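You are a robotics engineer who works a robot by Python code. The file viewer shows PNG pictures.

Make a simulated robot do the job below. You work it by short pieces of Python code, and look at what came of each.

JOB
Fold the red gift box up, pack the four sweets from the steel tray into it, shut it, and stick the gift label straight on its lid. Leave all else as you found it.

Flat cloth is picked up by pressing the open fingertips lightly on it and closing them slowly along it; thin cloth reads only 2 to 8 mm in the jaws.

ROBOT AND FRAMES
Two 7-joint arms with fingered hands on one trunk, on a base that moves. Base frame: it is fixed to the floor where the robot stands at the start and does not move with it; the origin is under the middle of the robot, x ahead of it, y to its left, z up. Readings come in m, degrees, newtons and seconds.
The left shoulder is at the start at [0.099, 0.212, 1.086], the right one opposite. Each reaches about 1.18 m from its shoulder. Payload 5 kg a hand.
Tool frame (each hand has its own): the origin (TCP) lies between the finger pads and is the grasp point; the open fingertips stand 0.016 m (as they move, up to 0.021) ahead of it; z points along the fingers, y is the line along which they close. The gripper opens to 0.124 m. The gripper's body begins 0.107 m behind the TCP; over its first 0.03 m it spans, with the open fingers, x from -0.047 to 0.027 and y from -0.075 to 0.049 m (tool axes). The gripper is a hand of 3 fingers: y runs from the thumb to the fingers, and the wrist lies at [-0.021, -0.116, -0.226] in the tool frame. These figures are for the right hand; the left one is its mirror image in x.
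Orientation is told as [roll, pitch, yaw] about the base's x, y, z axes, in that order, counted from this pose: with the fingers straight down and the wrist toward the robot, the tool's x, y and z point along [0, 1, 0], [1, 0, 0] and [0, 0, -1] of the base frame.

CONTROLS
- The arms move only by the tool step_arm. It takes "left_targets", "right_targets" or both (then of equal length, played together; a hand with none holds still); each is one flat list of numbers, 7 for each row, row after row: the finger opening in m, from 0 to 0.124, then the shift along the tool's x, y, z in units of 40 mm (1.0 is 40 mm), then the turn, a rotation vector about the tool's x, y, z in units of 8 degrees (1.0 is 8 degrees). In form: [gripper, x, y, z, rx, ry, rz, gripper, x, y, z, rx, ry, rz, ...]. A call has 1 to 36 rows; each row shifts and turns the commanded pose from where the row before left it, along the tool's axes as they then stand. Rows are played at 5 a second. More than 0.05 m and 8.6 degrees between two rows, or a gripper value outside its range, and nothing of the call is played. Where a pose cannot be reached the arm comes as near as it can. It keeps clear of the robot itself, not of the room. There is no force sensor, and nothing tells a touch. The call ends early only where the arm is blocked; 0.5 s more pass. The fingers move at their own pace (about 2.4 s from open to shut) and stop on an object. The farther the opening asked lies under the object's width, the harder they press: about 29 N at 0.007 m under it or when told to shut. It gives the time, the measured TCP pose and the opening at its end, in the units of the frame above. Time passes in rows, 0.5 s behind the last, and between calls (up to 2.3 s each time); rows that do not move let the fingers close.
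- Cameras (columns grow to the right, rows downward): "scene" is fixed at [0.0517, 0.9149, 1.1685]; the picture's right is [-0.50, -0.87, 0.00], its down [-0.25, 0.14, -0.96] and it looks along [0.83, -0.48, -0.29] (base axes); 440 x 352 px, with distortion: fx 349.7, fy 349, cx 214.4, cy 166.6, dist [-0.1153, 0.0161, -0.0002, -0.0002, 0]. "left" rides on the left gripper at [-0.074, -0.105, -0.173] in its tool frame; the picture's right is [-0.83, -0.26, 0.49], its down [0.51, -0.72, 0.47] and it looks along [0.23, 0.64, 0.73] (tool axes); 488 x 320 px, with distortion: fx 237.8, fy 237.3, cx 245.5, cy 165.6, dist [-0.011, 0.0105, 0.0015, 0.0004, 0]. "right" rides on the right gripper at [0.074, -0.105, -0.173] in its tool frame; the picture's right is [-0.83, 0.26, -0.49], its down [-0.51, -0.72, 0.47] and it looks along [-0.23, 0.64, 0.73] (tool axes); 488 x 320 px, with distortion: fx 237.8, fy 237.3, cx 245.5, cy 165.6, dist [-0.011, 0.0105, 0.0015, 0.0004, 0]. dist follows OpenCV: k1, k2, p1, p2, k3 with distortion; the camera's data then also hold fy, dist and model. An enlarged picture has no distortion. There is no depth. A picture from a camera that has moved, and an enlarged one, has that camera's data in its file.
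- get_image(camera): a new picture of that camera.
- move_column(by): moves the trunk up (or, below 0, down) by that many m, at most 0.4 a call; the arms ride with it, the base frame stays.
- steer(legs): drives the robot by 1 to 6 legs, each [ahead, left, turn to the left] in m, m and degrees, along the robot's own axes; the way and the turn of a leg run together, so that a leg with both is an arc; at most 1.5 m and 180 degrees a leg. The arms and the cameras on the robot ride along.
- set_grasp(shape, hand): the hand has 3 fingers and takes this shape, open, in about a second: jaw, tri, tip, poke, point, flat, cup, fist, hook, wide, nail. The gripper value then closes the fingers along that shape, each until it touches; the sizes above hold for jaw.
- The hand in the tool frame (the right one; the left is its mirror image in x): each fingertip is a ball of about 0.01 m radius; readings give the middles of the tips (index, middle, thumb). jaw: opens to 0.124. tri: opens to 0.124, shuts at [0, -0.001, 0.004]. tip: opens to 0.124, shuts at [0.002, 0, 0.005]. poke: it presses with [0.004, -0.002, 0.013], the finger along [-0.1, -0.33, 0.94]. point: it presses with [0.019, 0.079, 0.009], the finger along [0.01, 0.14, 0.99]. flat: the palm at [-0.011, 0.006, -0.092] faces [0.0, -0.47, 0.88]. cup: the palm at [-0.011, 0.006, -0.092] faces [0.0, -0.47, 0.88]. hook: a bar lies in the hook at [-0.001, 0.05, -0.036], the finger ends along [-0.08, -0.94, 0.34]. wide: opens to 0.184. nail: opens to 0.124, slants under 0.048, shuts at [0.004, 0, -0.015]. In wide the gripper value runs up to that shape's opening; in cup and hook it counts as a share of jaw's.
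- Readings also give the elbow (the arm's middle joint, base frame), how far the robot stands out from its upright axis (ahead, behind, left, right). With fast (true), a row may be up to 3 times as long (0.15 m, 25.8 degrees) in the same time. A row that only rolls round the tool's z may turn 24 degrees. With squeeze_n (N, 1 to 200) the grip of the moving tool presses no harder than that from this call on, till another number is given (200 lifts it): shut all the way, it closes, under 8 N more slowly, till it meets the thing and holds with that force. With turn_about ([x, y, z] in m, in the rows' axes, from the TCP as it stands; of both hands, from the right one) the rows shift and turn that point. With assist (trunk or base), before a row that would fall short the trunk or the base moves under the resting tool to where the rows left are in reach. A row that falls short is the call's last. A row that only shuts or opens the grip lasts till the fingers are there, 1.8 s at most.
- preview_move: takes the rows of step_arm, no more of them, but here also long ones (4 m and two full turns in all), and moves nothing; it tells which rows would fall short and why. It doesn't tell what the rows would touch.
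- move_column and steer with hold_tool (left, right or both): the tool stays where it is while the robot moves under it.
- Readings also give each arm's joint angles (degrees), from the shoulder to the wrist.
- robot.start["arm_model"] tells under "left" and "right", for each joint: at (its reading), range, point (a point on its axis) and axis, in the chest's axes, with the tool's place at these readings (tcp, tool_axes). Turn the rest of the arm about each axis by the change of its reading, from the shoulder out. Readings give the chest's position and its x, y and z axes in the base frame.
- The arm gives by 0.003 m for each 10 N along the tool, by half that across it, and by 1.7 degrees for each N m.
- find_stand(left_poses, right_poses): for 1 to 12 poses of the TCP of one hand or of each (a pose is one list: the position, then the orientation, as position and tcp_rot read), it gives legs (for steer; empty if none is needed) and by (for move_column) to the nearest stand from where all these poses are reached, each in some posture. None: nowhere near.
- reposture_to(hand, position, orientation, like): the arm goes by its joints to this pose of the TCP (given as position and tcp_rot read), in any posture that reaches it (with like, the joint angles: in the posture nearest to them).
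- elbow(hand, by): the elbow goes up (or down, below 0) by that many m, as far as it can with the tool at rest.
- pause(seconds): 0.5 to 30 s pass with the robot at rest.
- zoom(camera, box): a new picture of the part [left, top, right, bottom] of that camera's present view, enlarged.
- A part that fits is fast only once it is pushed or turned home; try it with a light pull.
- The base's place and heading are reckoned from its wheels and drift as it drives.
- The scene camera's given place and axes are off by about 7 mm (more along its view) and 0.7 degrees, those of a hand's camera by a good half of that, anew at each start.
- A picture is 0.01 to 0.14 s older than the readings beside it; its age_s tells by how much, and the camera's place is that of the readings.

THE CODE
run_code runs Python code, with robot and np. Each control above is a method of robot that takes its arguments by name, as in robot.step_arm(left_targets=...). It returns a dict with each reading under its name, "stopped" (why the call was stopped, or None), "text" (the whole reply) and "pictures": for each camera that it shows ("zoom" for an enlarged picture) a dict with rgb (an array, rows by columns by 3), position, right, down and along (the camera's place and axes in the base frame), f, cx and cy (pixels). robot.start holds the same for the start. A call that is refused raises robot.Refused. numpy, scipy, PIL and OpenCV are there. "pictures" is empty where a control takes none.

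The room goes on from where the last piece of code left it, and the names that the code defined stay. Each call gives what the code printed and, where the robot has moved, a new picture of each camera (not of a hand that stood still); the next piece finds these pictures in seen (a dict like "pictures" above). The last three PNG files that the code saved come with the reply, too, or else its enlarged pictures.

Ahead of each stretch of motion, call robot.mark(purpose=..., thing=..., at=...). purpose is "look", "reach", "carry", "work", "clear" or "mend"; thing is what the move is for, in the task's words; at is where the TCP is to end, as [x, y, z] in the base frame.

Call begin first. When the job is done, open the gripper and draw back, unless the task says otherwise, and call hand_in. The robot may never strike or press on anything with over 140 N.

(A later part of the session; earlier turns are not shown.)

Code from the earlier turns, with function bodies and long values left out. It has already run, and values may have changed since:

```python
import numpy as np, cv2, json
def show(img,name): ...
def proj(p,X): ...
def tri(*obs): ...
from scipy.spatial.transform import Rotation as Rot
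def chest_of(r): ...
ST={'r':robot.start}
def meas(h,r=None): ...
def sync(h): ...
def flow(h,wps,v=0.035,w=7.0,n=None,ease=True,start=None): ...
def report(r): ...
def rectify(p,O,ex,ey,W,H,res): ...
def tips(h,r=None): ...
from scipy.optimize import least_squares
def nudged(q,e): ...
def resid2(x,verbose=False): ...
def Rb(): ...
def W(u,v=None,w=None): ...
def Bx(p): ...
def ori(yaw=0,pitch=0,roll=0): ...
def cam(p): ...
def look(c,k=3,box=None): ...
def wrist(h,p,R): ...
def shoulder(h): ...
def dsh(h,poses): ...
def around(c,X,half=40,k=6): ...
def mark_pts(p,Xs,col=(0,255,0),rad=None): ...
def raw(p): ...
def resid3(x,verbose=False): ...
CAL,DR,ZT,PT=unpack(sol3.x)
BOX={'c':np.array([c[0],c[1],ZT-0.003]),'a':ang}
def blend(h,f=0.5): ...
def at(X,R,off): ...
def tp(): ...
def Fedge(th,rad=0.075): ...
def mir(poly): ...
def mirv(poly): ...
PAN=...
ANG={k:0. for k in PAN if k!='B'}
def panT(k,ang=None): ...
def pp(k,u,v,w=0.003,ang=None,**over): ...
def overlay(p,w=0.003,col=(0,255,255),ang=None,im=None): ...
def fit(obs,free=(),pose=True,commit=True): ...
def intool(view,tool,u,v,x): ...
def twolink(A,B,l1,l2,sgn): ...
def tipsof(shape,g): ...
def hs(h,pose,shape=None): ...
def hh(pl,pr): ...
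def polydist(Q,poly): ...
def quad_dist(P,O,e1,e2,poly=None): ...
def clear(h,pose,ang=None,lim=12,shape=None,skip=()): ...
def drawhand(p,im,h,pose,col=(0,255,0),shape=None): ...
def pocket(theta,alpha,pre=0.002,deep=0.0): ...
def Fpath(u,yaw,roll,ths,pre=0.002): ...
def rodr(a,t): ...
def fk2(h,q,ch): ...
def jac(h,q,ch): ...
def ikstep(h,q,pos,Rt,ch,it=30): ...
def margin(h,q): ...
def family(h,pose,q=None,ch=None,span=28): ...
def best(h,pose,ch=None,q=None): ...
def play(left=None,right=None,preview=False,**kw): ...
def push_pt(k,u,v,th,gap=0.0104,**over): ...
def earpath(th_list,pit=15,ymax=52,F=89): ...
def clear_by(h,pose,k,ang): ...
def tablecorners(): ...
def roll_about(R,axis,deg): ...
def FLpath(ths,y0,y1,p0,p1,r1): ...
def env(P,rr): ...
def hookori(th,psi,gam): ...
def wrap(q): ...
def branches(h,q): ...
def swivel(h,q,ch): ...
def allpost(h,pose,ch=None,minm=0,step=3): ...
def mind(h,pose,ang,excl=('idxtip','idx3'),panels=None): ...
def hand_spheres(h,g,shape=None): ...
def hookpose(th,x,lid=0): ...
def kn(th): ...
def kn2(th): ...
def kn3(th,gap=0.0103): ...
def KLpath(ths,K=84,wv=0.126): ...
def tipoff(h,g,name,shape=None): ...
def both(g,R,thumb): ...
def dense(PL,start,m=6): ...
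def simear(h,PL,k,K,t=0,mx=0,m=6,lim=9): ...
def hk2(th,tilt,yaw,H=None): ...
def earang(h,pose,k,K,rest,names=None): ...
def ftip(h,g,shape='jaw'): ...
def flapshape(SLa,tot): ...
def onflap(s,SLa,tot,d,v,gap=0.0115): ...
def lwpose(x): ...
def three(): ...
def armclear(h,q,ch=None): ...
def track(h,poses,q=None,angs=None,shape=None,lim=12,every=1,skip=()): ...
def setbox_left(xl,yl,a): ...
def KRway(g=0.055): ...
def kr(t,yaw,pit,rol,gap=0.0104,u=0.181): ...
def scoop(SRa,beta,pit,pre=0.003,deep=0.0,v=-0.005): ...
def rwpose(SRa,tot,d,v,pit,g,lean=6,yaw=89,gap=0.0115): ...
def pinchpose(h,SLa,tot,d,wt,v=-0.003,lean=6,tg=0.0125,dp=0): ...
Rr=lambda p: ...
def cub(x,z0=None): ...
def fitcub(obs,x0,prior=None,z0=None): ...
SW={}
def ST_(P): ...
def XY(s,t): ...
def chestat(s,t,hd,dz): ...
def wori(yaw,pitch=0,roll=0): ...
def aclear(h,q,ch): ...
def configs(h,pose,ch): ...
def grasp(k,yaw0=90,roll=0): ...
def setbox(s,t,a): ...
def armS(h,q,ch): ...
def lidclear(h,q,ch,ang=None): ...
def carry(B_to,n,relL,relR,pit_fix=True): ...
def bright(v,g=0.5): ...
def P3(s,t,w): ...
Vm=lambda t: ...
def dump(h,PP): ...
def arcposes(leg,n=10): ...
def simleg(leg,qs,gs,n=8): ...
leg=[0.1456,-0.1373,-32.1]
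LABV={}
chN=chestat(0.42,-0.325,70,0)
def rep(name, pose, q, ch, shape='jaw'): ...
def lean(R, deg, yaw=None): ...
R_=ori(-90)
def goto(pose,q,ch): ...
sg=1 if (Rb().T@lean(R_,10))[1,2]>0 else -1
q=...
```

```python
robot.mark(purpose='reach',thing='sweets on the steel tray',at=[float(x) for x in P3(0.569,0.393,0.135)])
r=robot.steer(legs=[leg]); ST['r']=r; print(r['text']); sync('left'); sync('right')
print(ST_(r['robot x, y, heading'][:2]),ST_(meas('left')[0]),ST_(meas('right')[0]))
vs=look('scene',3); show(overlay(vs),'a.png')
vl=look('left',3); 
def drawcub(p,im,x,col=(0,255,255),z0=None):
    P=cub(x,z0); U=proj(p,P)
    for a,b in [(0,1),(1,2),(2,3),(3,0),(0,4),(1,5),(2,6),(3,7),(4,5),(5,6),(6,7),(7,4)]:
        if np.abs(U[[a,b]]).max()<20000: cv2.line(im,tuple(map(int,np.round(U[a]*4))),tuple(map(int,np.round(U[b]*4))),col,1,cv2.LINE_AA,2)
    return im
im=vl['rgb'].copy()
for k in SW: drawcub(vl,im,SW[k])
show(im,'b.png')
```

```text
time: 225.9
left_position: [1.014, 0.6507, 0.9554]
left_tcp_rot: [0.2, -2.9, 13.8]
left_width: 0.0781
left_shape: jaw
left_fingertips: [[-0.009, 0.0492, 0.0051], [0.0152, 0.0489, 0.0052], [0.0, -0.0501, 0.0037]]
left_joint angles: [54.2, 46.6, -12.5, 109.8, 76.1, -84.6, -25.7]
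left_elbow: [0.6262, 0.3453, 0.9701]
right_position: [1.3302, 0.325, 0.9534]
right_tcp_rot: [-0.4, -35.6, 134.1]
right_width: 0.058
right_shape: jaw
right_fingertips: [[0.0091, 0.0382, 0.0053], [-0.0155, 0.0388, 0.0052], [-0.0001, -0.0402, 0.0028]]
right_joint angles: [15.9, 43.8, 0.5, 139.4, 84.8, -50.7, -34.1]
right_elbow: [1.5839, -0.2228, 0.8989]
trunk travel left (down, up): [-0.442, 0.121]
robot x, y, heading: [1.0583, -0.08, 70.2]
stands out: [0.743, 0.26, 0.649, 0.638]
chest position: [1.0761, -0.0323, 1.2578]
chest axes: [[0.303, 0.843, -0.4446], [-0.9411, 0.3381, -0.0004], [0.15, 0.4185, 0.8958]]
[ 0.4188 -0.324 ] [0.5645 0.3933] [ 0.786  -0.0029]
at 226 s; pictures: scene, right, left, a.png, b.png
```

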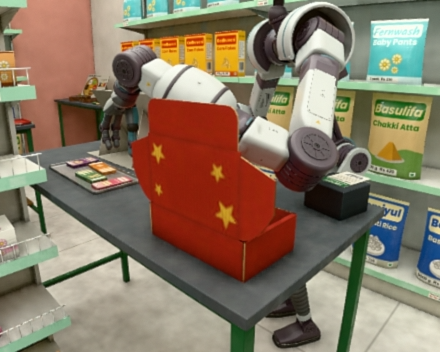

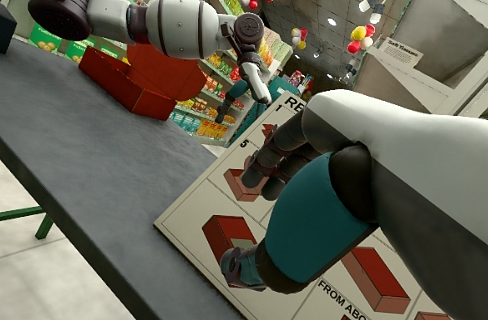

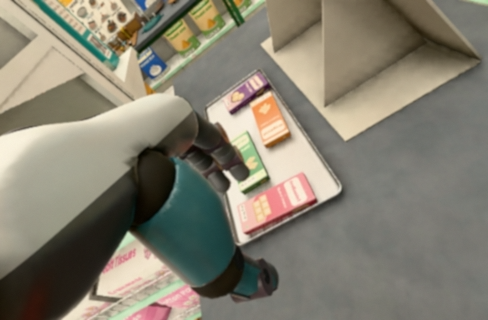

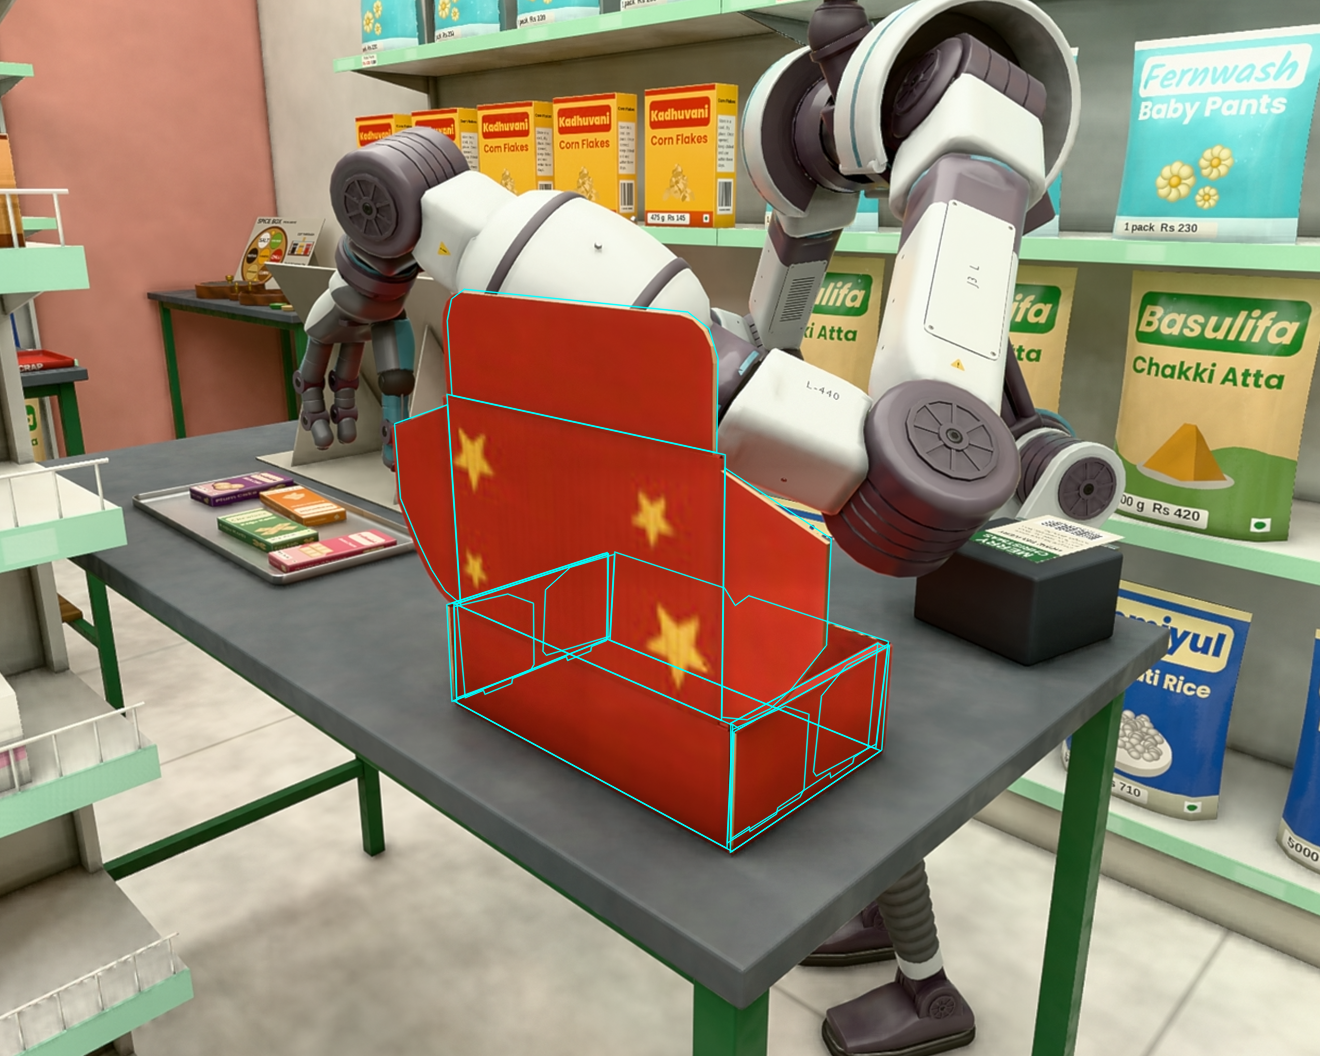

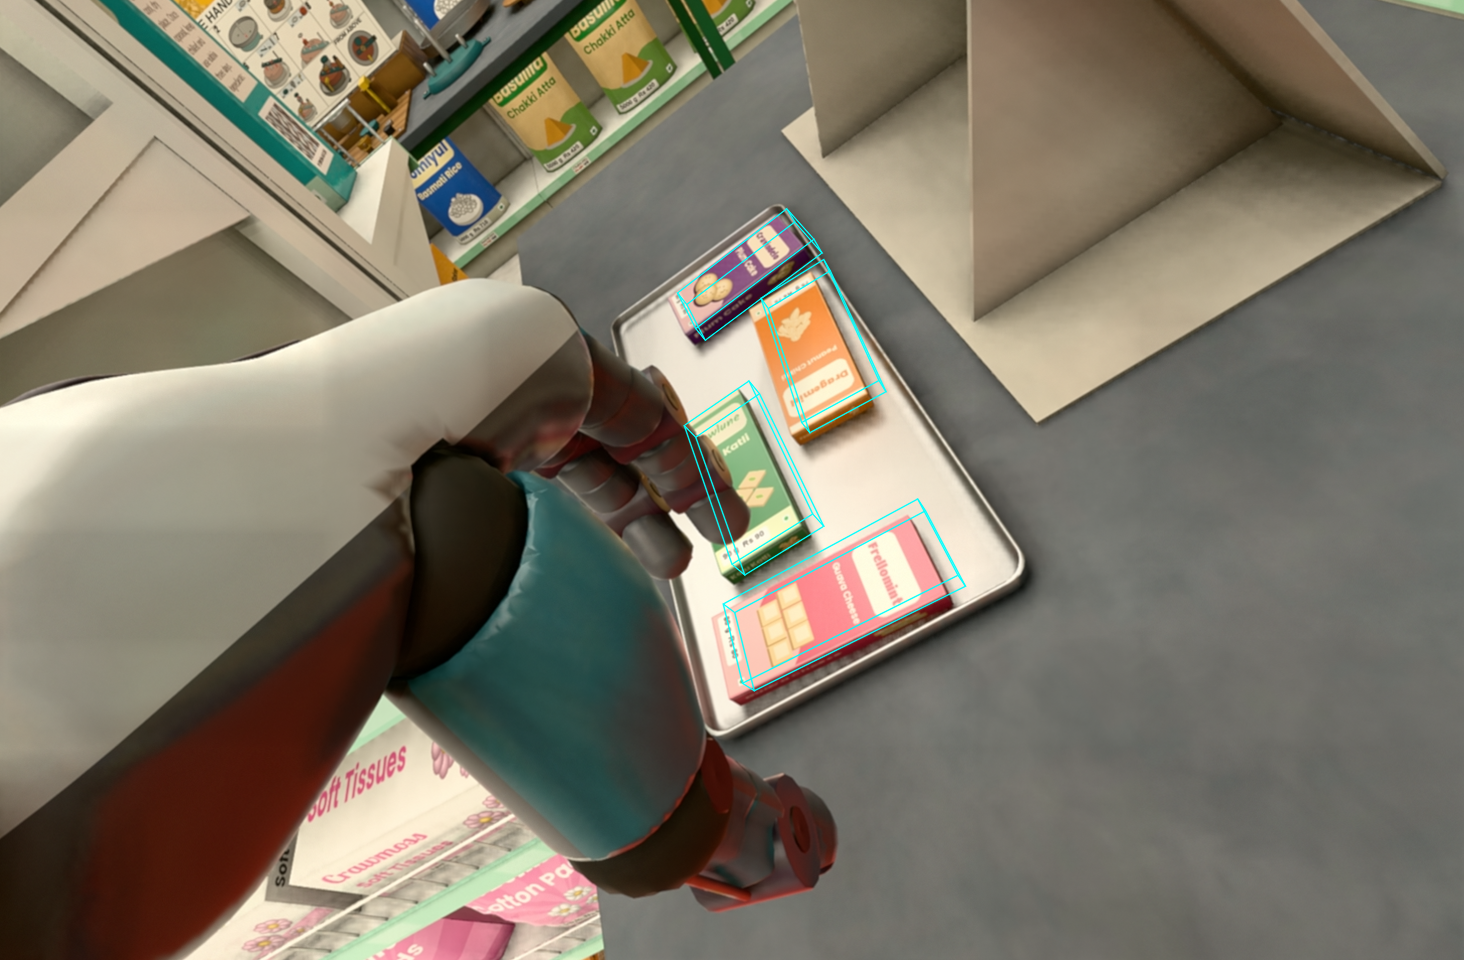

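```python
vA=look('left',6,[215,60,350,160]); show(vA['rgb'],'a.png')
vB=look('left',6,[215,150,350,255]); show(vB['rgb'],'b.png')
vT=look('scene',10,[35,145,145,205]); show(vT['rgb'],'c.png')
```

```text
at 226 s; pictures: a.png, b.png, c.png
```

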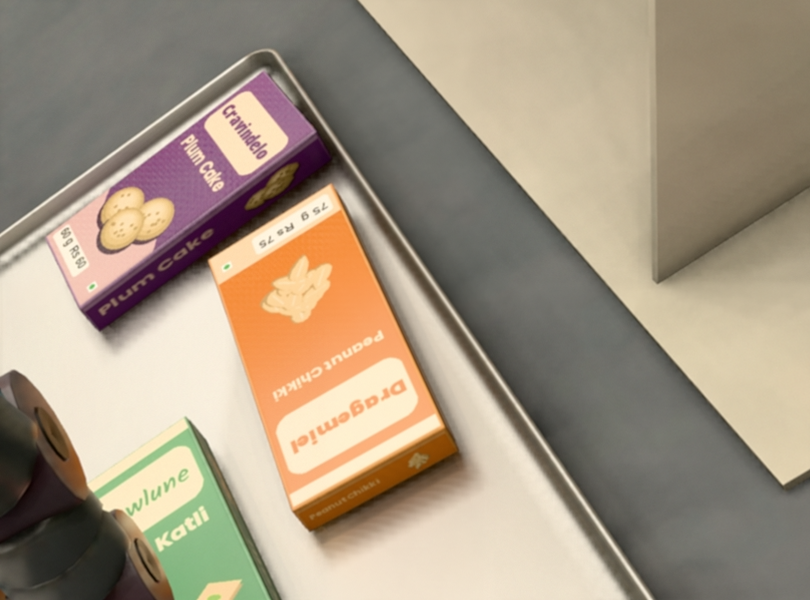

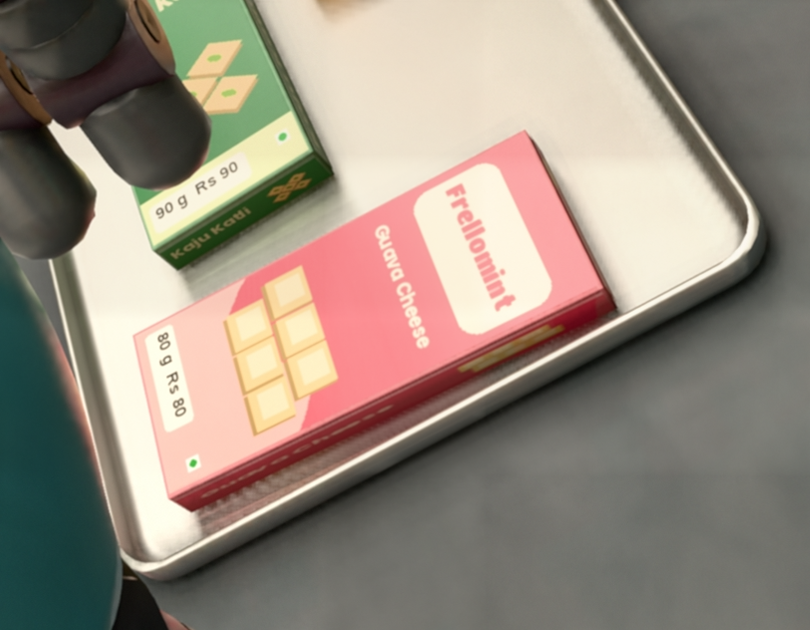

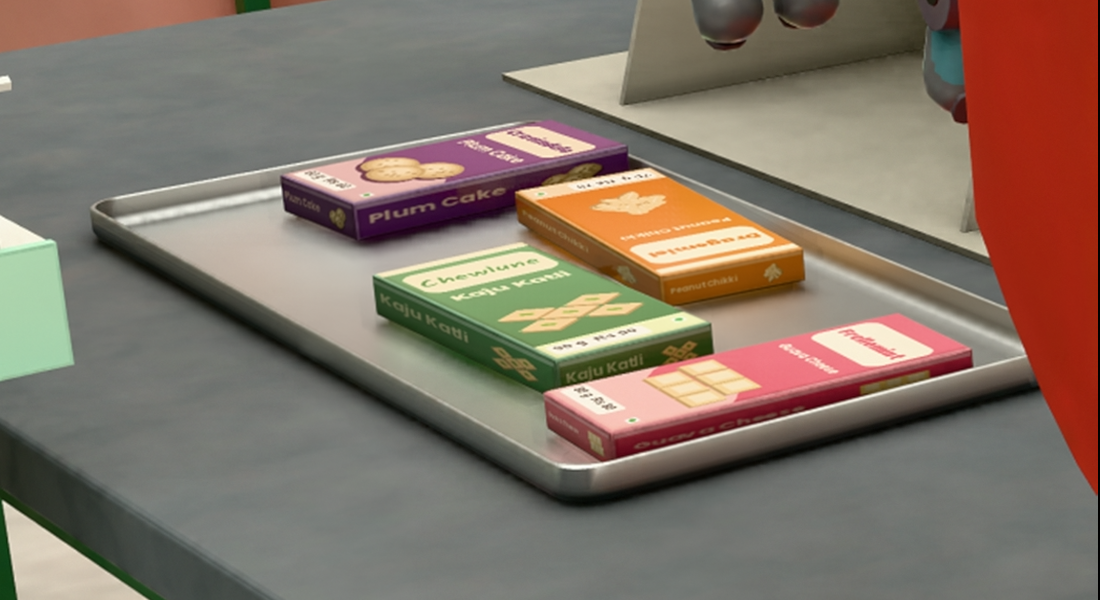

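```python
vF=look('scene',12,[90,110,150,160]); show(mark_pts(vF,tips('left'),rad=0.01),'a.png')
vR=look('right',6,[60,20,220,130]); show(overlay(vR),'b.png'); show(bright(vR,0.6) if not isinstance(bright(vR,0.6),dict) else bright(vR,0.6)['rgb'],'c.png')
print(proj(vF,tips('left')))
```

```text
[[298.5719 412.0574]
 [205.1987 427.9043]
 [487.3517 505.7237]]
at 226 s; pictures: a.png, b.png, c.png
```

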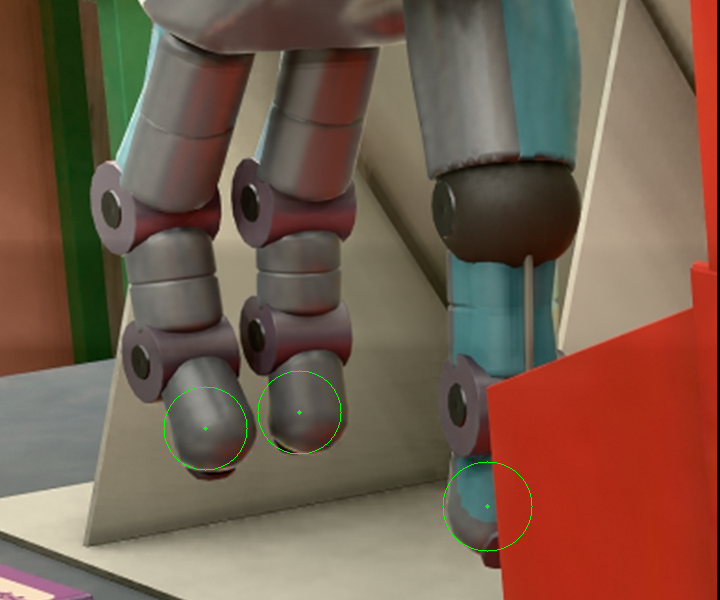

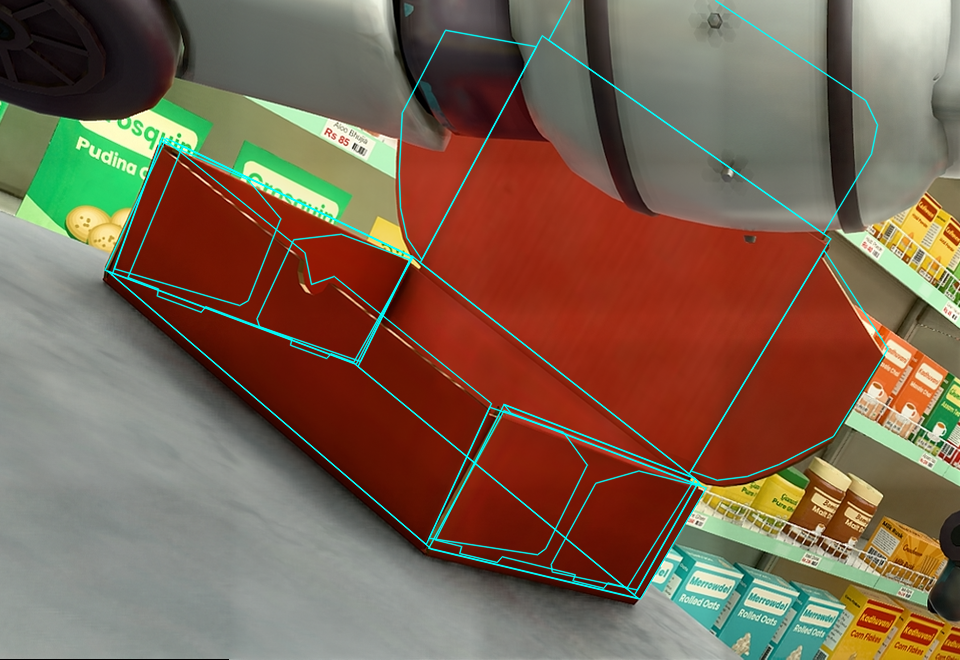

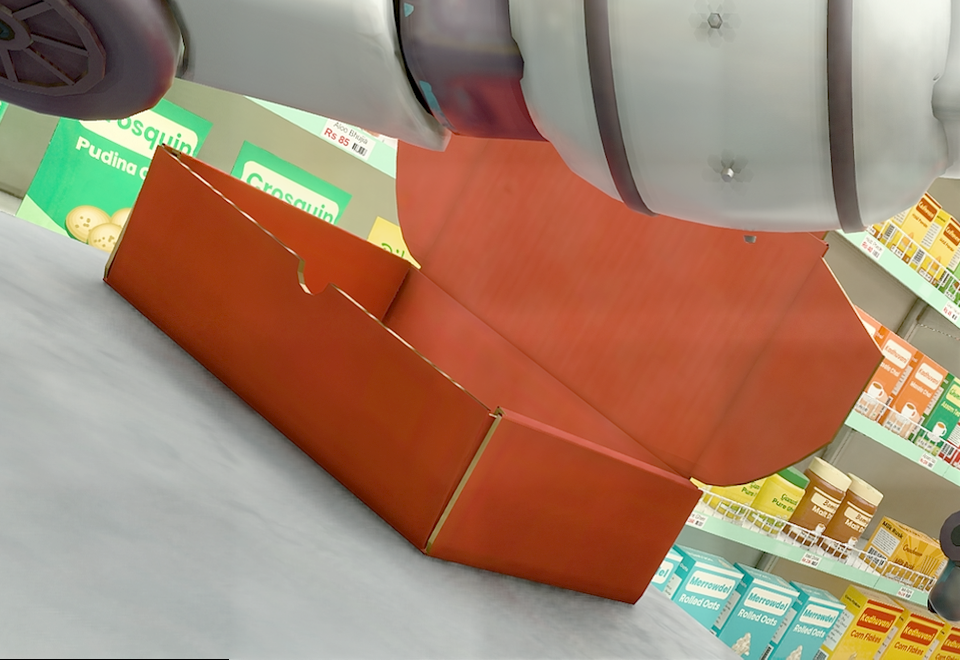

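```python
OBS={'purple':[(vA,1,263,72),(vA,0,319,137),(vA,3,83,308),(vA,2,46,238),(vA,4,331,160),(vA,7,100,330),(vT,2,281,175),(vT,3,357,207),(vT,0,627,146),(vT,1,545,120),(vT,6,283,210),(vT,7,359,241)],
'orange':[(vA,1,333,185),(vA,0,447,428),(vA,3,295,511),(vA,2,209,259),(vA,4,458,451),(vA,7,311,531),(vT,2,516,189),(vT,3,664,279),(vT,0,804,251),(vT,1,648,167),(vT,7,665,305),(vT,4,804,280),(vT,6,518,213)],
'green':[(vA,1,185,418),(vB,0,314,152),(vB,3,156,252),(vB,4,333,175),(vB,7,178,269),(vT,2,373,275),(vT,3,558,362),(vT,0,711,322),(vT,1,524,243),(vT,6,376,313)],
'pink':[(vB,1,526,131),(vB,0,605,288),(vB,3,168,497),(vB,2,134,336),(vB,7,190,511),(vT,2,544,392),(vT,3,615,435),(vT,0,973,349),(vT,1,897,313),(vT,6,547,428)]}
ks=list(OBS); c0=np.array([1.0,0.6,0])
def drifted(p,d):
    q=dict(p); Rz=Rot.from_rotvec([0,0,d[2]]).as_matrix(); q['position']=Rz@(p['position']-c0)+c0+[d[0],d[1],0]
    for k in('right','down','along'): q[k]=Rz@p[k]
    return q
tipsL=tips('left')
def f(x):
    d=x[24:27]; z0=x[27]; eL=x[28:34]; eS=x[34:40]; o=[]
    V_={id(vA):nudged(vA,eL),id(vB):nudged(vB,eL),id(vT):nudged(drifted(vT,d),eS)}
    for i,k in enumerate(ks):
        P=cub(x[6*i:6*i+6],z0)
        for v,j,a,b in OBS[k]: o+=list((proj(V_[id(v)],P[j])-[a,b])/2)
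    o+=list(((proj(nudged(drifted(vF,d),eS),tipsL)-[[308,413],[215,430],[490,510]])/4).ravel())
    o+=list(d/[0.004,0.004,0.005]); o.append((z0-0.8206)/0.0015); o+=list(eL/np.r_[[0.001]*3,[0.003]*3]); o+=list(eS/np.r_[[0.001]*3,[0.001]*3])
    return np.array(o)
x0=np.r_[np.concatenate([SW[k] for k in ks]),0,0,0,0.8206,np.zeros(12)]
s=least_squares(f,x0,x_scale=np.r_[np.tile([.001,.001,1,.001,.001,.001],4),np.full(16,0.001)])
np.set_printoptions(precision=4,suppress=True,linewidth=160)
for i,k in enumerate(ks): print(k,s.x[6*i:6*i+6],'old',SW[k])
print('drift',s.x[24:27],'z0',s.x[27],'nudges',s.x[28:]); e=f(s.x); print(np.round(e,1))
SWN={k:s.x[6*i:6*i+6].copy() for i,k in enumerate(ks)}; xs=s.x.copy()
```

```text
purple [ 1.3761  0.7062 17.9256  0.0569  0.1032  0.0119] old [ 1.3829  0.7018 17.6406  0.0563  0.1052  0.0131]
orange [1.2695 0.6596 9.3858 0.1313 0.0484 0.01  ] old [1.2796 0.6549 8.4792 0.1311 0.0505 0.0106]
green [ 1.1883  0.7138 15.7442  0.1241  0.0509  0.0125] old [ 1.1947  0.7105 15.3688  0.1231  0.0522  0.0139]
pink [ 1.0879  0.669  11.4402  0.0472  0.1144  0.0106] old [ 1.0957  0.6656 11.7348  0.0475  0.1152  0.0118]
drift [-0.0016  0.0017  0.0021] z0 0.8237891666747087 nudges [ 0.0004 -0.0004 -0.0003  0.0011  0.0047 -0.0035 -0.0001  0.0001  0.0007 -0.0002 -0.0002  0.0003]
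[-0.2  0.2 -0.9 -1.   0.2  1.3  0.5 -0.1  0.4 -0.   0.6  1.  -0.7  0.  -0.5 -1.1 -0.4  0.7  0.8  0.5  0.2 -1.4  0.4 -1.6 -0.7 -1.2 -0.7  0.6  0.5  0.3  1.
 -0.7  0.4 -0.3  0.1 -0.1 -0.4  1.3 -0.7 -0.9 -0.4 -0.4  0.2  0.8  0.1  0.8  0.7 -0.6  0.   2.9  0.4  0.3 -0.3  0.  -0.6 -0.5  0.5 -0.4  0.1  0.7  0.   0.1
 -0.2 -0.4  0.5  0.9 -1.  -0.   0.6 -0.5 -0.5 -0.5 -0.9 -0.3  0.6  0.7 -0.3 -0.1  0.6  0.2  0.2  0.4 -1.5 -0.6  0.4  0.4  1.3  0.5  0.5 -0.7 -0.5 -0.2 -0.5
 -0.5  1.  -1.1 -0.4  0.4  0.4  2.1  0.4 -0.4 -0.3  0.4  1.6 -1.2 -0.1  0.1  0.7 -0.2 -0.2  0.3]
at 226 s; pictures: none, as the robot has not moved
```

```python
eL=xs[28:34]; vTn=nudged(drifted(vT,xs[24:27]),xs[34:40]); vAn=nudged(vA,eL); vBn=nudged(vB,eL)
X,e=tri((vBn,152,566),(vTn,566,467)); print(X,e)
vl6=look('left',6,[195,55,355,255]); vl6n=nudged(vl6,eL)
def stmap(p,z,s0,s1,t0,t1,res=0.0004,grid=0.02):
    ex=np.array([0.966,0.258,0]); ey=np.array([0.258,-0.966,0]); O=np.r_[XY(s0,t1),z]
    im=rectify(p,O,ex,ey,s1-s0,t1-t0,res).copy()
    for s_ in np.arange(np.ceil(s0/grid)*grid,s1,grid):
        c=int(round((s_-s0)/res)); 
        if c<im.shape[1]: im[::6,c]=(0,255,255); cv2.putText(im,'%.2f'%s_,(c+2,12),0,0.38,(0,0,255),1)
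    for t_ in np.arange(np.ceil(t0/grid)*grid,t1,grid):
        r_=int(round((t1-t_)/res))
        if r_<im.shape[0]: im[r_,::6]=(0,255,255); cv2.putText(im,'%.2f'%t_,(2,r_-2),0,0.38,(0,0,255),1)
    return im
show(stmap(vl6n,0.8345,0.58,1.0,0.28,0.49,res=0.0003),'a.png')
for k in ks: print(k,np.round(ST_(cub(SWN[k],0.8238)[:4]),4).tolist())
```

```text
[1.0423 0.733  0.8283] [array([-13.1,  -4.7]), array([10.7,  6.3])]
purple [[0.9029, 0.3004], [0.9597, 0.3034], [0.9544, 0.4065], [0.8975, 0.4035]]
orange [[0.746, 0.3182], [0.8767, 0.3055], [0.8813, 0.3537], [0.7507, 0.3665]]
green [[0.6876, 0.383], [0.8116, 0.3847], [0.8109, 0.4356], [0.6869, 0.4338]]
pink [[0.6136, 0.3363], [0.6607, 0.3334], [0.6677, 0.4476], [0.6206, 0.4505]]
at 226 s; pictures: a.png
```

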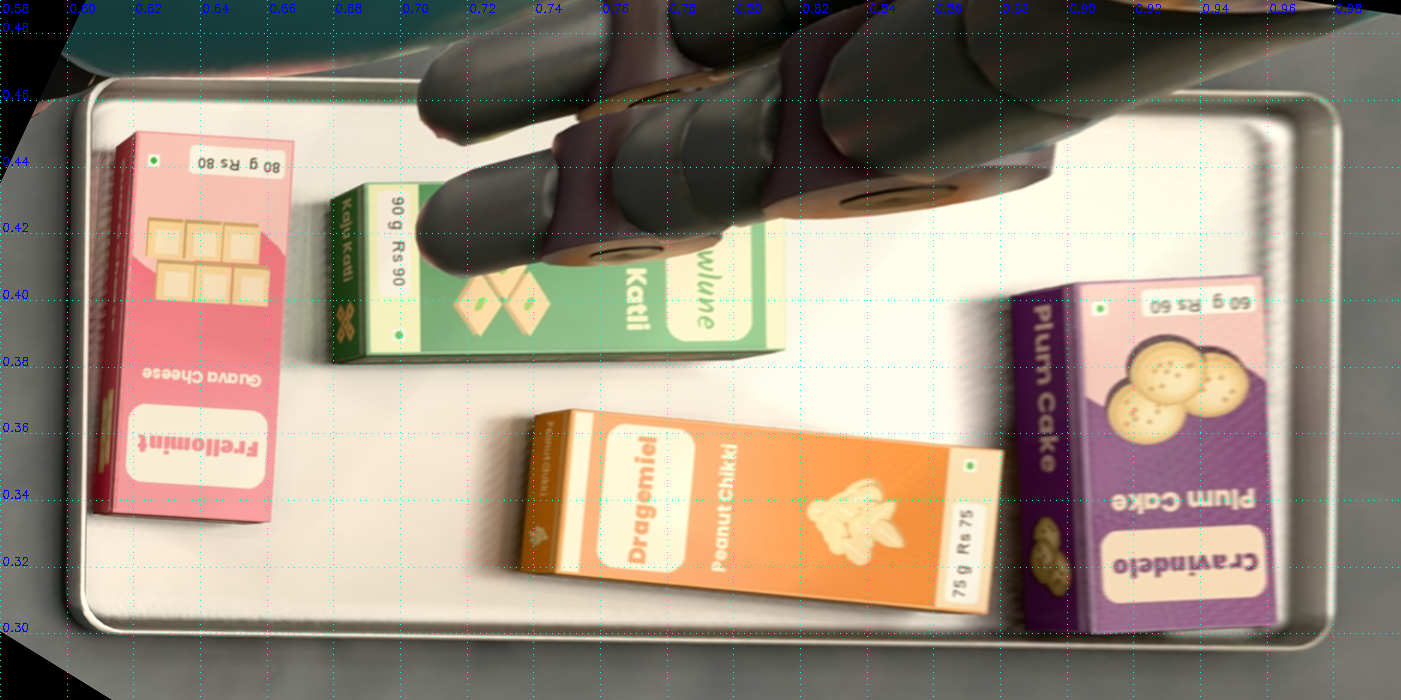

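```python
SW.update(SWN); ZT=0.8235
# apply the small odometry drift to the map
d=xs[24:27]; Rz=Rot.from_rotvec([0,0,d[2]]).as_matrix(); mvp=lambda P: Rz@(np.array(P)-c0)+c0+[d[0],d[1],0]
BOX['c']=mvp(BOX['c']); BOX['a']+=np.degrees(d[2])
cc=np.array([0.8,0.3,0]); dd=DR[0].copy(); DR[0]=np.r_[(mvp(cc+[dd[0],dd[1],0])-cc)[:2],dd[2]+d[2]]
print(BOX,DR[0])
def armall(h,q,ch,ang=None,lim=0.06):
    S,rr=armS(h,q,ch); Pb=Bx(S); a=dict(ANG); a.update(ang or {}); o={}
    for k,v in env(S,rr).items():
        if v.min()<lim: o[k]=round(v.min()*1000)
    for k in PAN:
        T=panT(k,a); Q=(Pb-T[:3,3])@T[:3,:3]; m=(polydist(Q,PAN[k][3])-rr).min()
        if m<lim and k in('F','Lid','T','DL','DR','SL','SR'): o[k]=round(m*1000)
    return o
ch=chest_of(ST['r']); q0=np.array(ST['r']['left_joint angles'])
fam=family('left',meas('left'),q0,ch,span=24); fam=sorted(fam,key=lambda q:swivel('left',q,ch))
for qq in fam[::2]:
    sw=swivel('left',qq,ch)
    if not 43<sw<95: continue
    print('sw',round(sw),'elbow z %.3f'%fk2('left',qq,ch)[2][3][2],np.round(qq).astype(int),armall('left',qq,ch)); q=qq
    for nm,pose in [('pink',(*grasp('pink',-90),0.07)),('box',(W(-0.04,0,0.135),lean(ori(-90),5),0.07)),('boxin',(W(-0.04,0,0.02),lean(ori(-90),5),0.07)),('purple',(grasp('purple',-90)[0]+Rb()@[0,0.02,0.0],lean(grasp('purple',-90)[1],4),0.07)),('purpleup',(grasp('purple',-90)[0]+Rb()@[0,0.02,0.06],lean(grasp('purple',-90)[1],4),0.07)),('boxor',(W(0,-0.028,0.135),lean(ori(-90),0),0.07))]:
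        q,ok=goto(pose,q,ch); print('    ',nm,ok,np.round(q).astype(int),int(margin('left',q)[0]),armall('left',q,ch))
```

```text
{'c': array([0.6319, 0.5657, 0.8191]), 'a': np.float64(15.88210386788609)} [ 0.0128 -0.0158 -0.0102]
sw 47 elbow z 0.969 [ 54  47 -12 110  76 -85 -26] {'holder': 36}
     pink True [ 55  38 -22 101  67 -80 -31] 35 {'holder': 16, 'table': 38, 'F': 16, 'SR': 21}
     box True [ -1  56  50 105  96 -92 -62] 23 {}
     boxin True [ -1  51  42 101  91 -85 -70] 30 {'Lid': 32, 'DL': 29, 'T': 32}
     purple True [ 73  13 -37  77  45 -73 -19] 35 {'sign': 32, 'table': 57}
     purpleup True [ 76  13 -36  80  46 -78 -17] 35 {'sign': 17}
     boxor True [  2  56  46 108  96 -94 -54] 20 {'T': 53}
sw 56 elbow z 1.012 [ 57  53 -20 110  81 -77 -24] {}
     pink True [ 59  43 -30 101  71 -74 -29] 41 {'holder': 45, 'F': 29, 'SR': 34}
     box True [ -9  60  53 105 100 -86 -62] 29 {}
     boxin True [ -9  56  42 101  96 -78 -70] 37 {'Lid': 32, 'DL': 29, 'T': 32}
     purple True [ 76  16 -43  77  49 -70 -16] 38 {'sign': 36}
     purpleup True [ 79  16 -42  80  50 -75 -14] 39 {'sign': 26}
     boxor True [ -7  60  49 108 100 -88 -55] 27 {'T': 53}
sw 64 elbow z 1.055 [ 62  59 -29 110  85 -70 -23] {}
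     pink True [ 63  48 -38 101  75 -68 -27] 43 {'F': 46, 'SR': 52}
     box True [ 53 115 -59 105 154 -44 -95] 10 {}
     boxin True [  51  106  -65  101  153  -38 -101] 11 {'Lid': 31, 'DL': 29, 'T': 32}
     purple True [ 78  18 -47  77  51 -68 -14] 40 {'sign': 38}
     purpleup True [ 81  18 -46  80  53 -72 -12] 40 {'sign': 31}
     boxor True [ 52 114 -56 108 149 -45 -86] 14 {'T': 53}
sw 71 elbow z 1.093 [ 68  63 -39 110  88 -65 -23] {}
     pink True [ 68  52 -46 101  78 -63 -25] 43 {}
     box True [ 58 114 -61 105 150 -45 -92] 14 {}
     boxin True [ 57 106 -69 101 150 -38 -99] 14 {'Lid': 32, 'DL': 29, 'T': 32}
     purple True [ 80  20 -52  77  54 -65 -12] 42 {'sign': 41}
     purpleup True [ 84  20 -51  80  56 -70 -10] 43 {'sign': 37}
     boxor True [ 53 114 -57 108 149 -45 -85] 15 {'T': 53}
sw 76 elbow z 1.126 [ 75  67 -49 110  91 -60 -23] {}
     pink True [ 74  54 -55 101  81 -58 -24] 43 {}
     box True [ 66 112 -66 105 144 -47 -88] 19 {}
     boxin True [ 65 105 -75 101 145 -40 -96] 18 {'Lid': 31, 'DL': 29, 'T': 32}
     purple True [ 84  22 -59  77  58 -61  -9] 44 {'sign': 44}
     purpleup True [ 87  23 -58  80  60 -66  -7] 45 {'sign': 44}
     boxor True [ 60 112 -60 108 144 -47 -81] 20 {'T': 53}
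sw 81 elbow z 1.154 [ 83  69 -59 110  94 -56 -23] {}
     pink True [ 81  57 -65 101  85 -53 -24] 43 {}
     box True [ 75 111 -71 105 139 -50 -84] 25 {}
     boxin True [ 74 104 -81 101 141 -41 -92] 22 {'Lid': 31, 'DL': 29, 'T': 32}
     purple True [ 89  24 -68  77  63 -57  -6] 47 {'sign': 48}
     purpleup True [ 92  25 -66  80  65 -61  -5] 47 {'sign': 52}
     boxor True [ 71 110 -67 108 137 -50 -76] 26 {'T': 53}
sw 85 elbow z 1.179 [ 92  70 -69 110  96 -53 -23] {}
     pink True [ 88  58 -75 101  88 -49 -23] 43 {}
     box True [ 85 110 -78 105 134 -53 -80] 30 {}
     boxin True [ 84 104 -89 101 137 -43 -90] 26 {'Lid': 31, 'DL': 29, 'T': 32}
     purple True [ 94  26 -76  77  68 -52  -4] 48 {'sign': 52}
     purpleup True [ 98  27 -75  80  70 -56  -2] 49 {'sign': 60}
     boxor True [ 84 109 -76 108 132 -54 -72] 32 {'T': 53}
sw 89 elbow z 1.202 [100  71 -80 110  98 -49 -24] {}
     pink True [ 95  59 -85 101  91 -45 -23] 43 {}
     box True [ 95 109 -84 105 129 -55 -77] 34 {}
     boxin True [ 94 104 -96 101 133 -45 -87] 31 {'Lid': 31, 'DL': 29, 'T': 32}
     purple True [100  27 -86  77  73 -47  -1] 49 {'sign': 55}
     purpleup True [103  27 -84  80  75 -51   0] 50 {}
     boxor True [ 96 108 -84 108 127 -57 -69] 35 {'T': 53}
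sw 93 elbow z 1.224 [109  71 -90 110 101 -46 -25] {}
     pink True [103  59 -95 101  94 -41 -24] 43 {}
     box True [106 109 -91 105 125 -59 -74] 37 {}
     boxin True [ 105  105 -104  101  129  -47  -84] 35 {'Lid': 31, 'DL': 29, 'T': 32}
     purple True [105  26 -95  77  78 -41   1] 49 {'sign': 59}
     purpleup True [109  28 -94  80  80 -45   2] 50 {}
     boxor True [109 108 -93 108 123 -60 -66] 35 {'T': 53}
at 226 s; pictures: none, as the robot has not moved
```

```python
def edgept(k,side,along,z):
    x=SW[k]; a=np.radians(x[2]); ex=np.array([np.cos(a),np.sin(a),0]); ey=np.array([-np.sin(a),np.cos(a),0])
    return np.array([x[0],x[1],z])+ex*side+ey*along
THL=lambda g:np.array([0,-g/2-0.011,0.0036])
Rp=wori(SW['pink'][2]+3-90)
Pth=edgept('pink',-SW['pink'][3]/2+0.004,-0.037,ZT+0.0106+0.0105)
hov=(*at(Pth+[0,0,0.022],Rp,THL(0.058)),0.058)
robot.mark(purpose='reach',thing='pink sweet',at=[float(x) for x in hov[0]])
r=robot.elbow(hand='left',by=0.19); ST['r']=r; report(r); print(swivel('left',np.array(r['left_joint angles']),chest_of(r)))
PL_=flow('left',[(hov[0]+Rb()@[-0.012,0.005,0.03],Rp,0.06),hov],v=0.03)
def trk(PP,h='left',every=1,lim=12,shape=None,q=None,ang=None):
    ch=chest_of(ST['r']); q=np.array(ST['r'][h+'_joint angles'] if q is None else q,float)
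    for i,p_ in enumerate(PP):
        q,ok=ikstep(h,q,p_[0],p_[1],ch,80)
        if i%every==0 or i==len(PP)-1: print(i,np.round(np.r_[ST_(p_[0]),p_[0][2]-0.8191],3),round(p_[2],3),'' if ok else 'NOIK',np.round(q).astype(int),int(margin(h,q)[0]),'arm',armall(h,q,ch,ang,lim=0.05),clear(h,p_,ang,lim=lim,shape=shape))
    return q
trk(PL_); play(PL_,preview=True)
```

```text
t=228.0 stopped: None
  left [1.0145 0.6509 0.9554] rot [0.2, -2.8, 13.8] w 0.0781 err mm [0.5 0.2 0. ] deg 0.1 elbow [0.5374, 0.3735, 1.1535] q [84.2, 69.0, -59.7, 109.9, 93.8, -55.9, -22.9]
  right [1.3307 0.3252 0.9535] rot [-0.4, -35.7, 134.1] w 0.058 err mm [0.5 0.2 0.1] deg 0.1 elbow [1.5825, -0.2233, 0.899] q [16.1, 43.9, 0.6, 139.6, 84.8, -50.8, -33.9]
81.42259144290477
0 [0.579 0.387 0.132] 0.077  [ 85  67 -60 110  92 -56 -21] 34 arm {} {}
1 [0.605 0.377 0.121] 0.072  [ 85  64 -62 110  88 -57 -17] 34 arm {} {}
2 [0.626 0.369 0.105] 0.067  [ 85  62 -63 109  85 -57 -15] 34 arm {} {}
3 [0.643 0.362 0.087] 0.062  [ 85  59 -64 109  82 -57 -13] 35 arm {} {}
4 [0.655 0.358 0.065] 0.059  [ 84  58 -65 108  80 -55 -12] 36 arm {} {}
5 [0.659 0.356 0.051] 0.058  [ 83  57 -66 107  79 -54 -12] 36 arm {} {}
6 rows; every row is in reach
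left fingertips at the last pose, as now bent (base frame): [[1.166, 0.642, 0.866], [1.16, 0.666, 0.866], [1.067, 0.626, 0.867]]
at 228 s; pictures: scene
```

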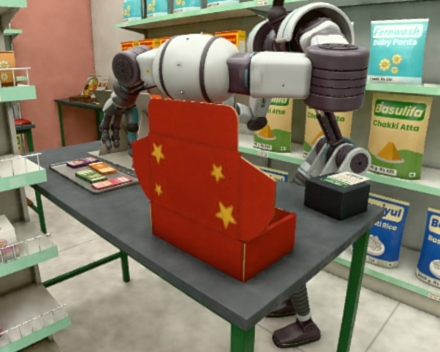

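```python
r=play(PL_)
v2=look('left',5,[170,110,390,290]); im=mark_pts(v2,tips('left'),rad=0.01)
for k in SW: drawcub(v2,im,SW[k])
show(im,'a.png'); show(v2['rgb'],'b.png')
vT2=look('scene',10,[55,140,155,205]); im=mark_pts(vT2,tips('left'),rad=0.01)
for k in SW: drawcub(vT2,im,SW[k])
show(im,'c.png'); print(r['left_fingertips'],tips('left'))
```

```text
t=230.2 stopped: None
  left [1.1159 0.6389 0.8716] rot [-0.3, -0.1, 14.3] w 0.0581 err mm [1.2 0.  1.4] deg 0.3 elbow [0.6052, 0.4223, 1.1026] q [83.9, 57.1, -66.7, 107.1, 79.6, -54.0, -11.9]
  right [1.3306 0.3251 0.9532] rot [-0.3, -35.5, 134.1] w 0.058 err mm [ 0.4  0.1 -0.2] deg 0.1 elbow [1.5825, -0.2233, 0.899] q [16.2, 43.9, 0.6, 139.6, 84.8, -50.8, -33.8]
[[-0.0089, 0.0383, 0.005], [0.0141, 0.0387, 0.0049], [0.0002, -0.0398, 0.0048]] [[1.1552 0.6397 0.8667]
 [1.1499 0.6621 0.8667]
 [1.0773 0.6292 0.8667]]
at 230 s; pictures: scene, left, a.png, b.png, c.png
```

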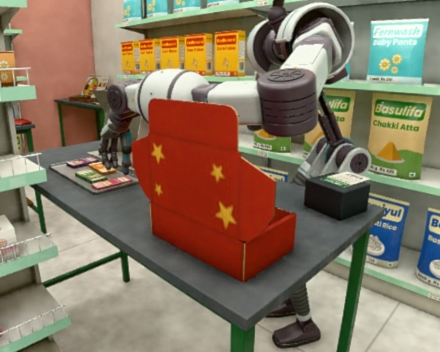

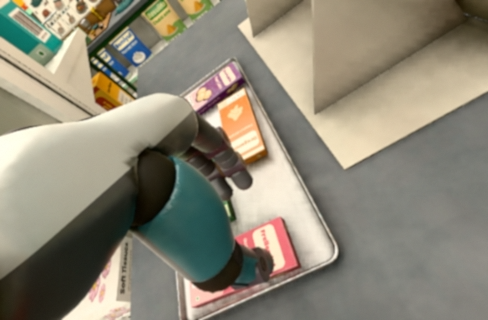

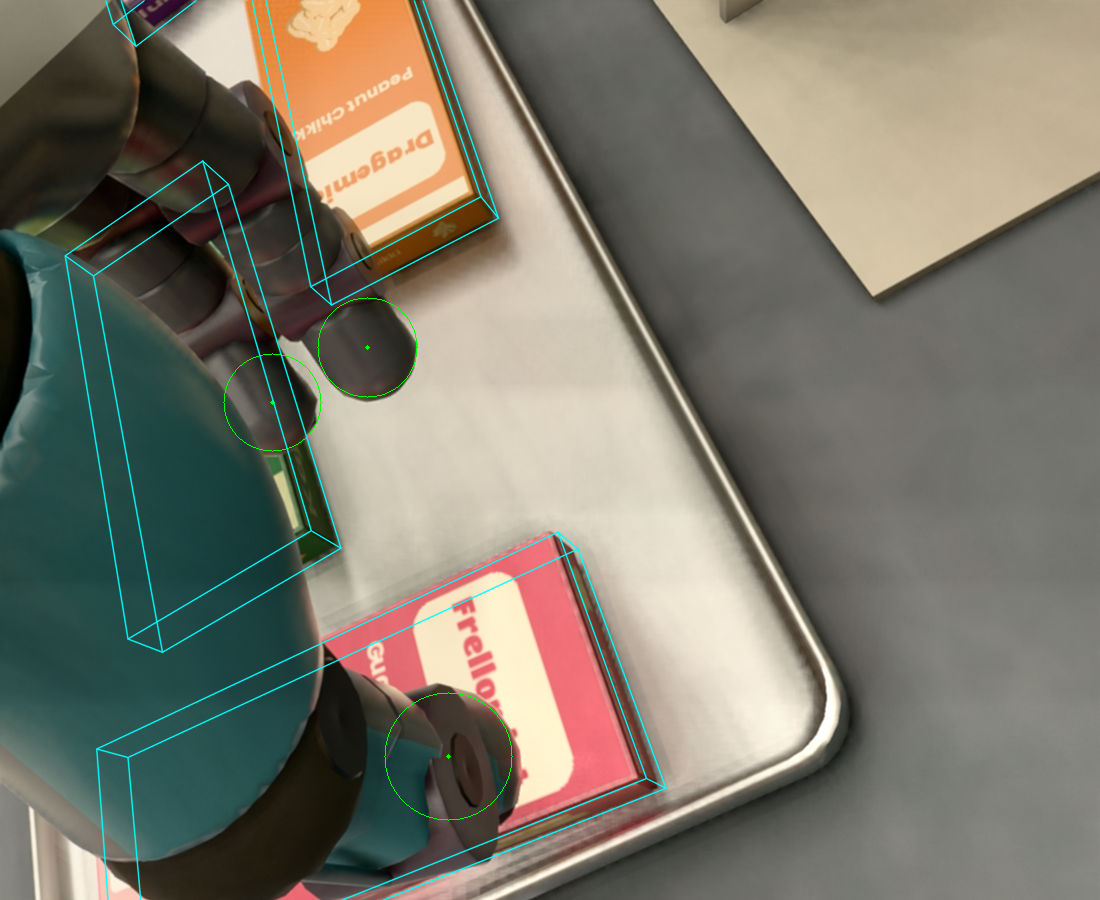

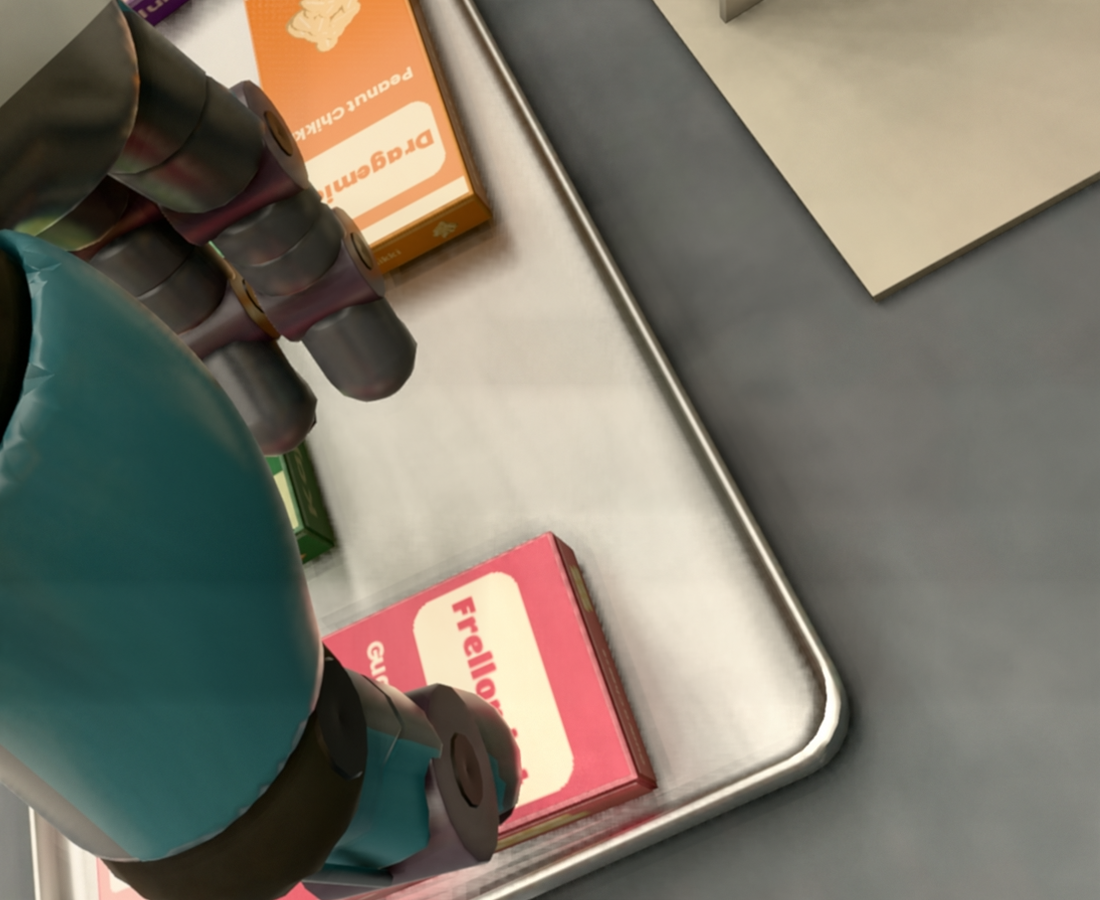

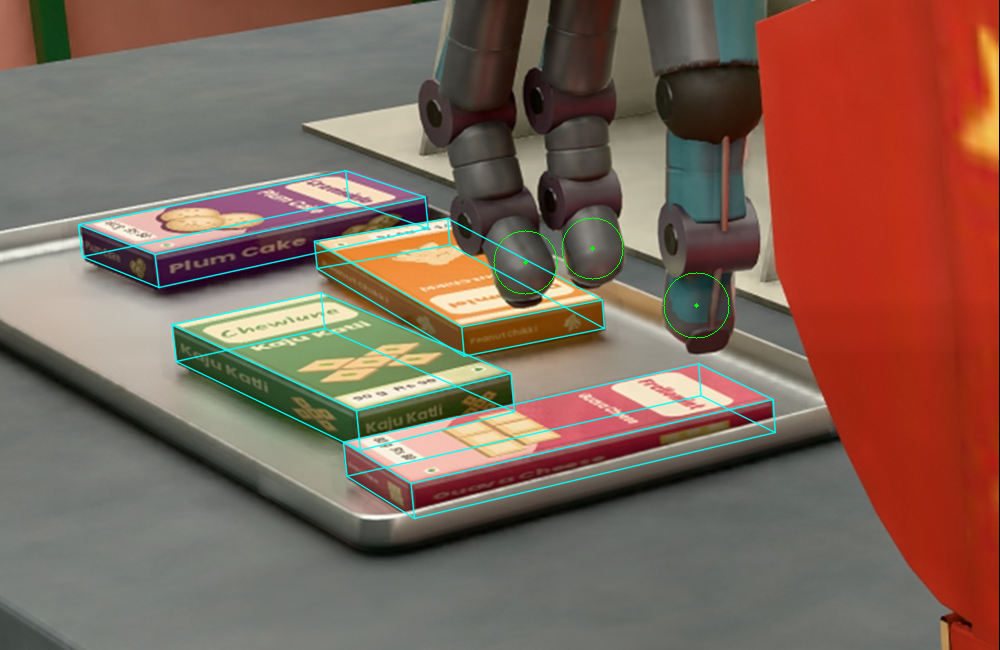

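```python
print(tri((vB,526,131),(v2,552,532)),tri((vB,605,288),(v2,641,779)),tri((vA,447,428),(v2,473,197)),sep='\n')
print('with scene'); print(tri((vT,897,313),(v2,552,532)),tri((vT,973,349),(v2,641,779)),sep='\n')
vTn2=drifted(vT,xs[24:27])
print(tri((vTn2,897,313),(v2,552,532)),tri((vTn2,973,349),(v2,641,779)),tri((vTn2,804,251),(v2,473,197)),sep='\n')
print(cub(SW['pink'])[:2],cub(SW['orange'])[0])
show(stmap(v2,0.8345,0.58,0.80,0.28,0.42,res=0.0002,grid=0.01),'a.png'); print(ST_(tips('left')))
```

```text
(array([1.1245, 0.6205, 0.8298]), [array([1.2, 0.4]), array([-1.4, -0.5])])
(array([1.0767, 0.6104, 0.8316]), [array([1.9, 0.3]), array([-2.3, -0.6])])
(array([1.2102, 0.6273, 0.8323]), [array([-0.2, -0. ]), array([0.2, 0. ])])
with scene
(array([1.1216, 0.6175, 0.8354]), [array([-2.6, -0.9]), array([4.1, 1.1])])
(array([1.0754, 0.6079, 0.8353]), [array([-3.2, -0.8]), array([5.6, 1.7])])
(array([1.1223, 0.6184, 0.8344]), [array([-1. , -0.3]), array([1.5, 0.4])])
(array([1.0758, 0.6087, 0.8344]), [array([-1.5, -0.3]), array([2.5, 0.7])])
(array([1.2079, 0.6256, 0.8339]), [array([-3.4, -1.9]), array([4.9, 1.6])])
[[1.0761 0.6083 0.8341]
 [1.1224 0.6177 0.8341]] [1.2087 0.625  0.8335]
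[[0.6981 0.3462]
 [0.6988 0.3692]
 [0.6201 0.3562]]
at 230 s; pictures: a.png
```

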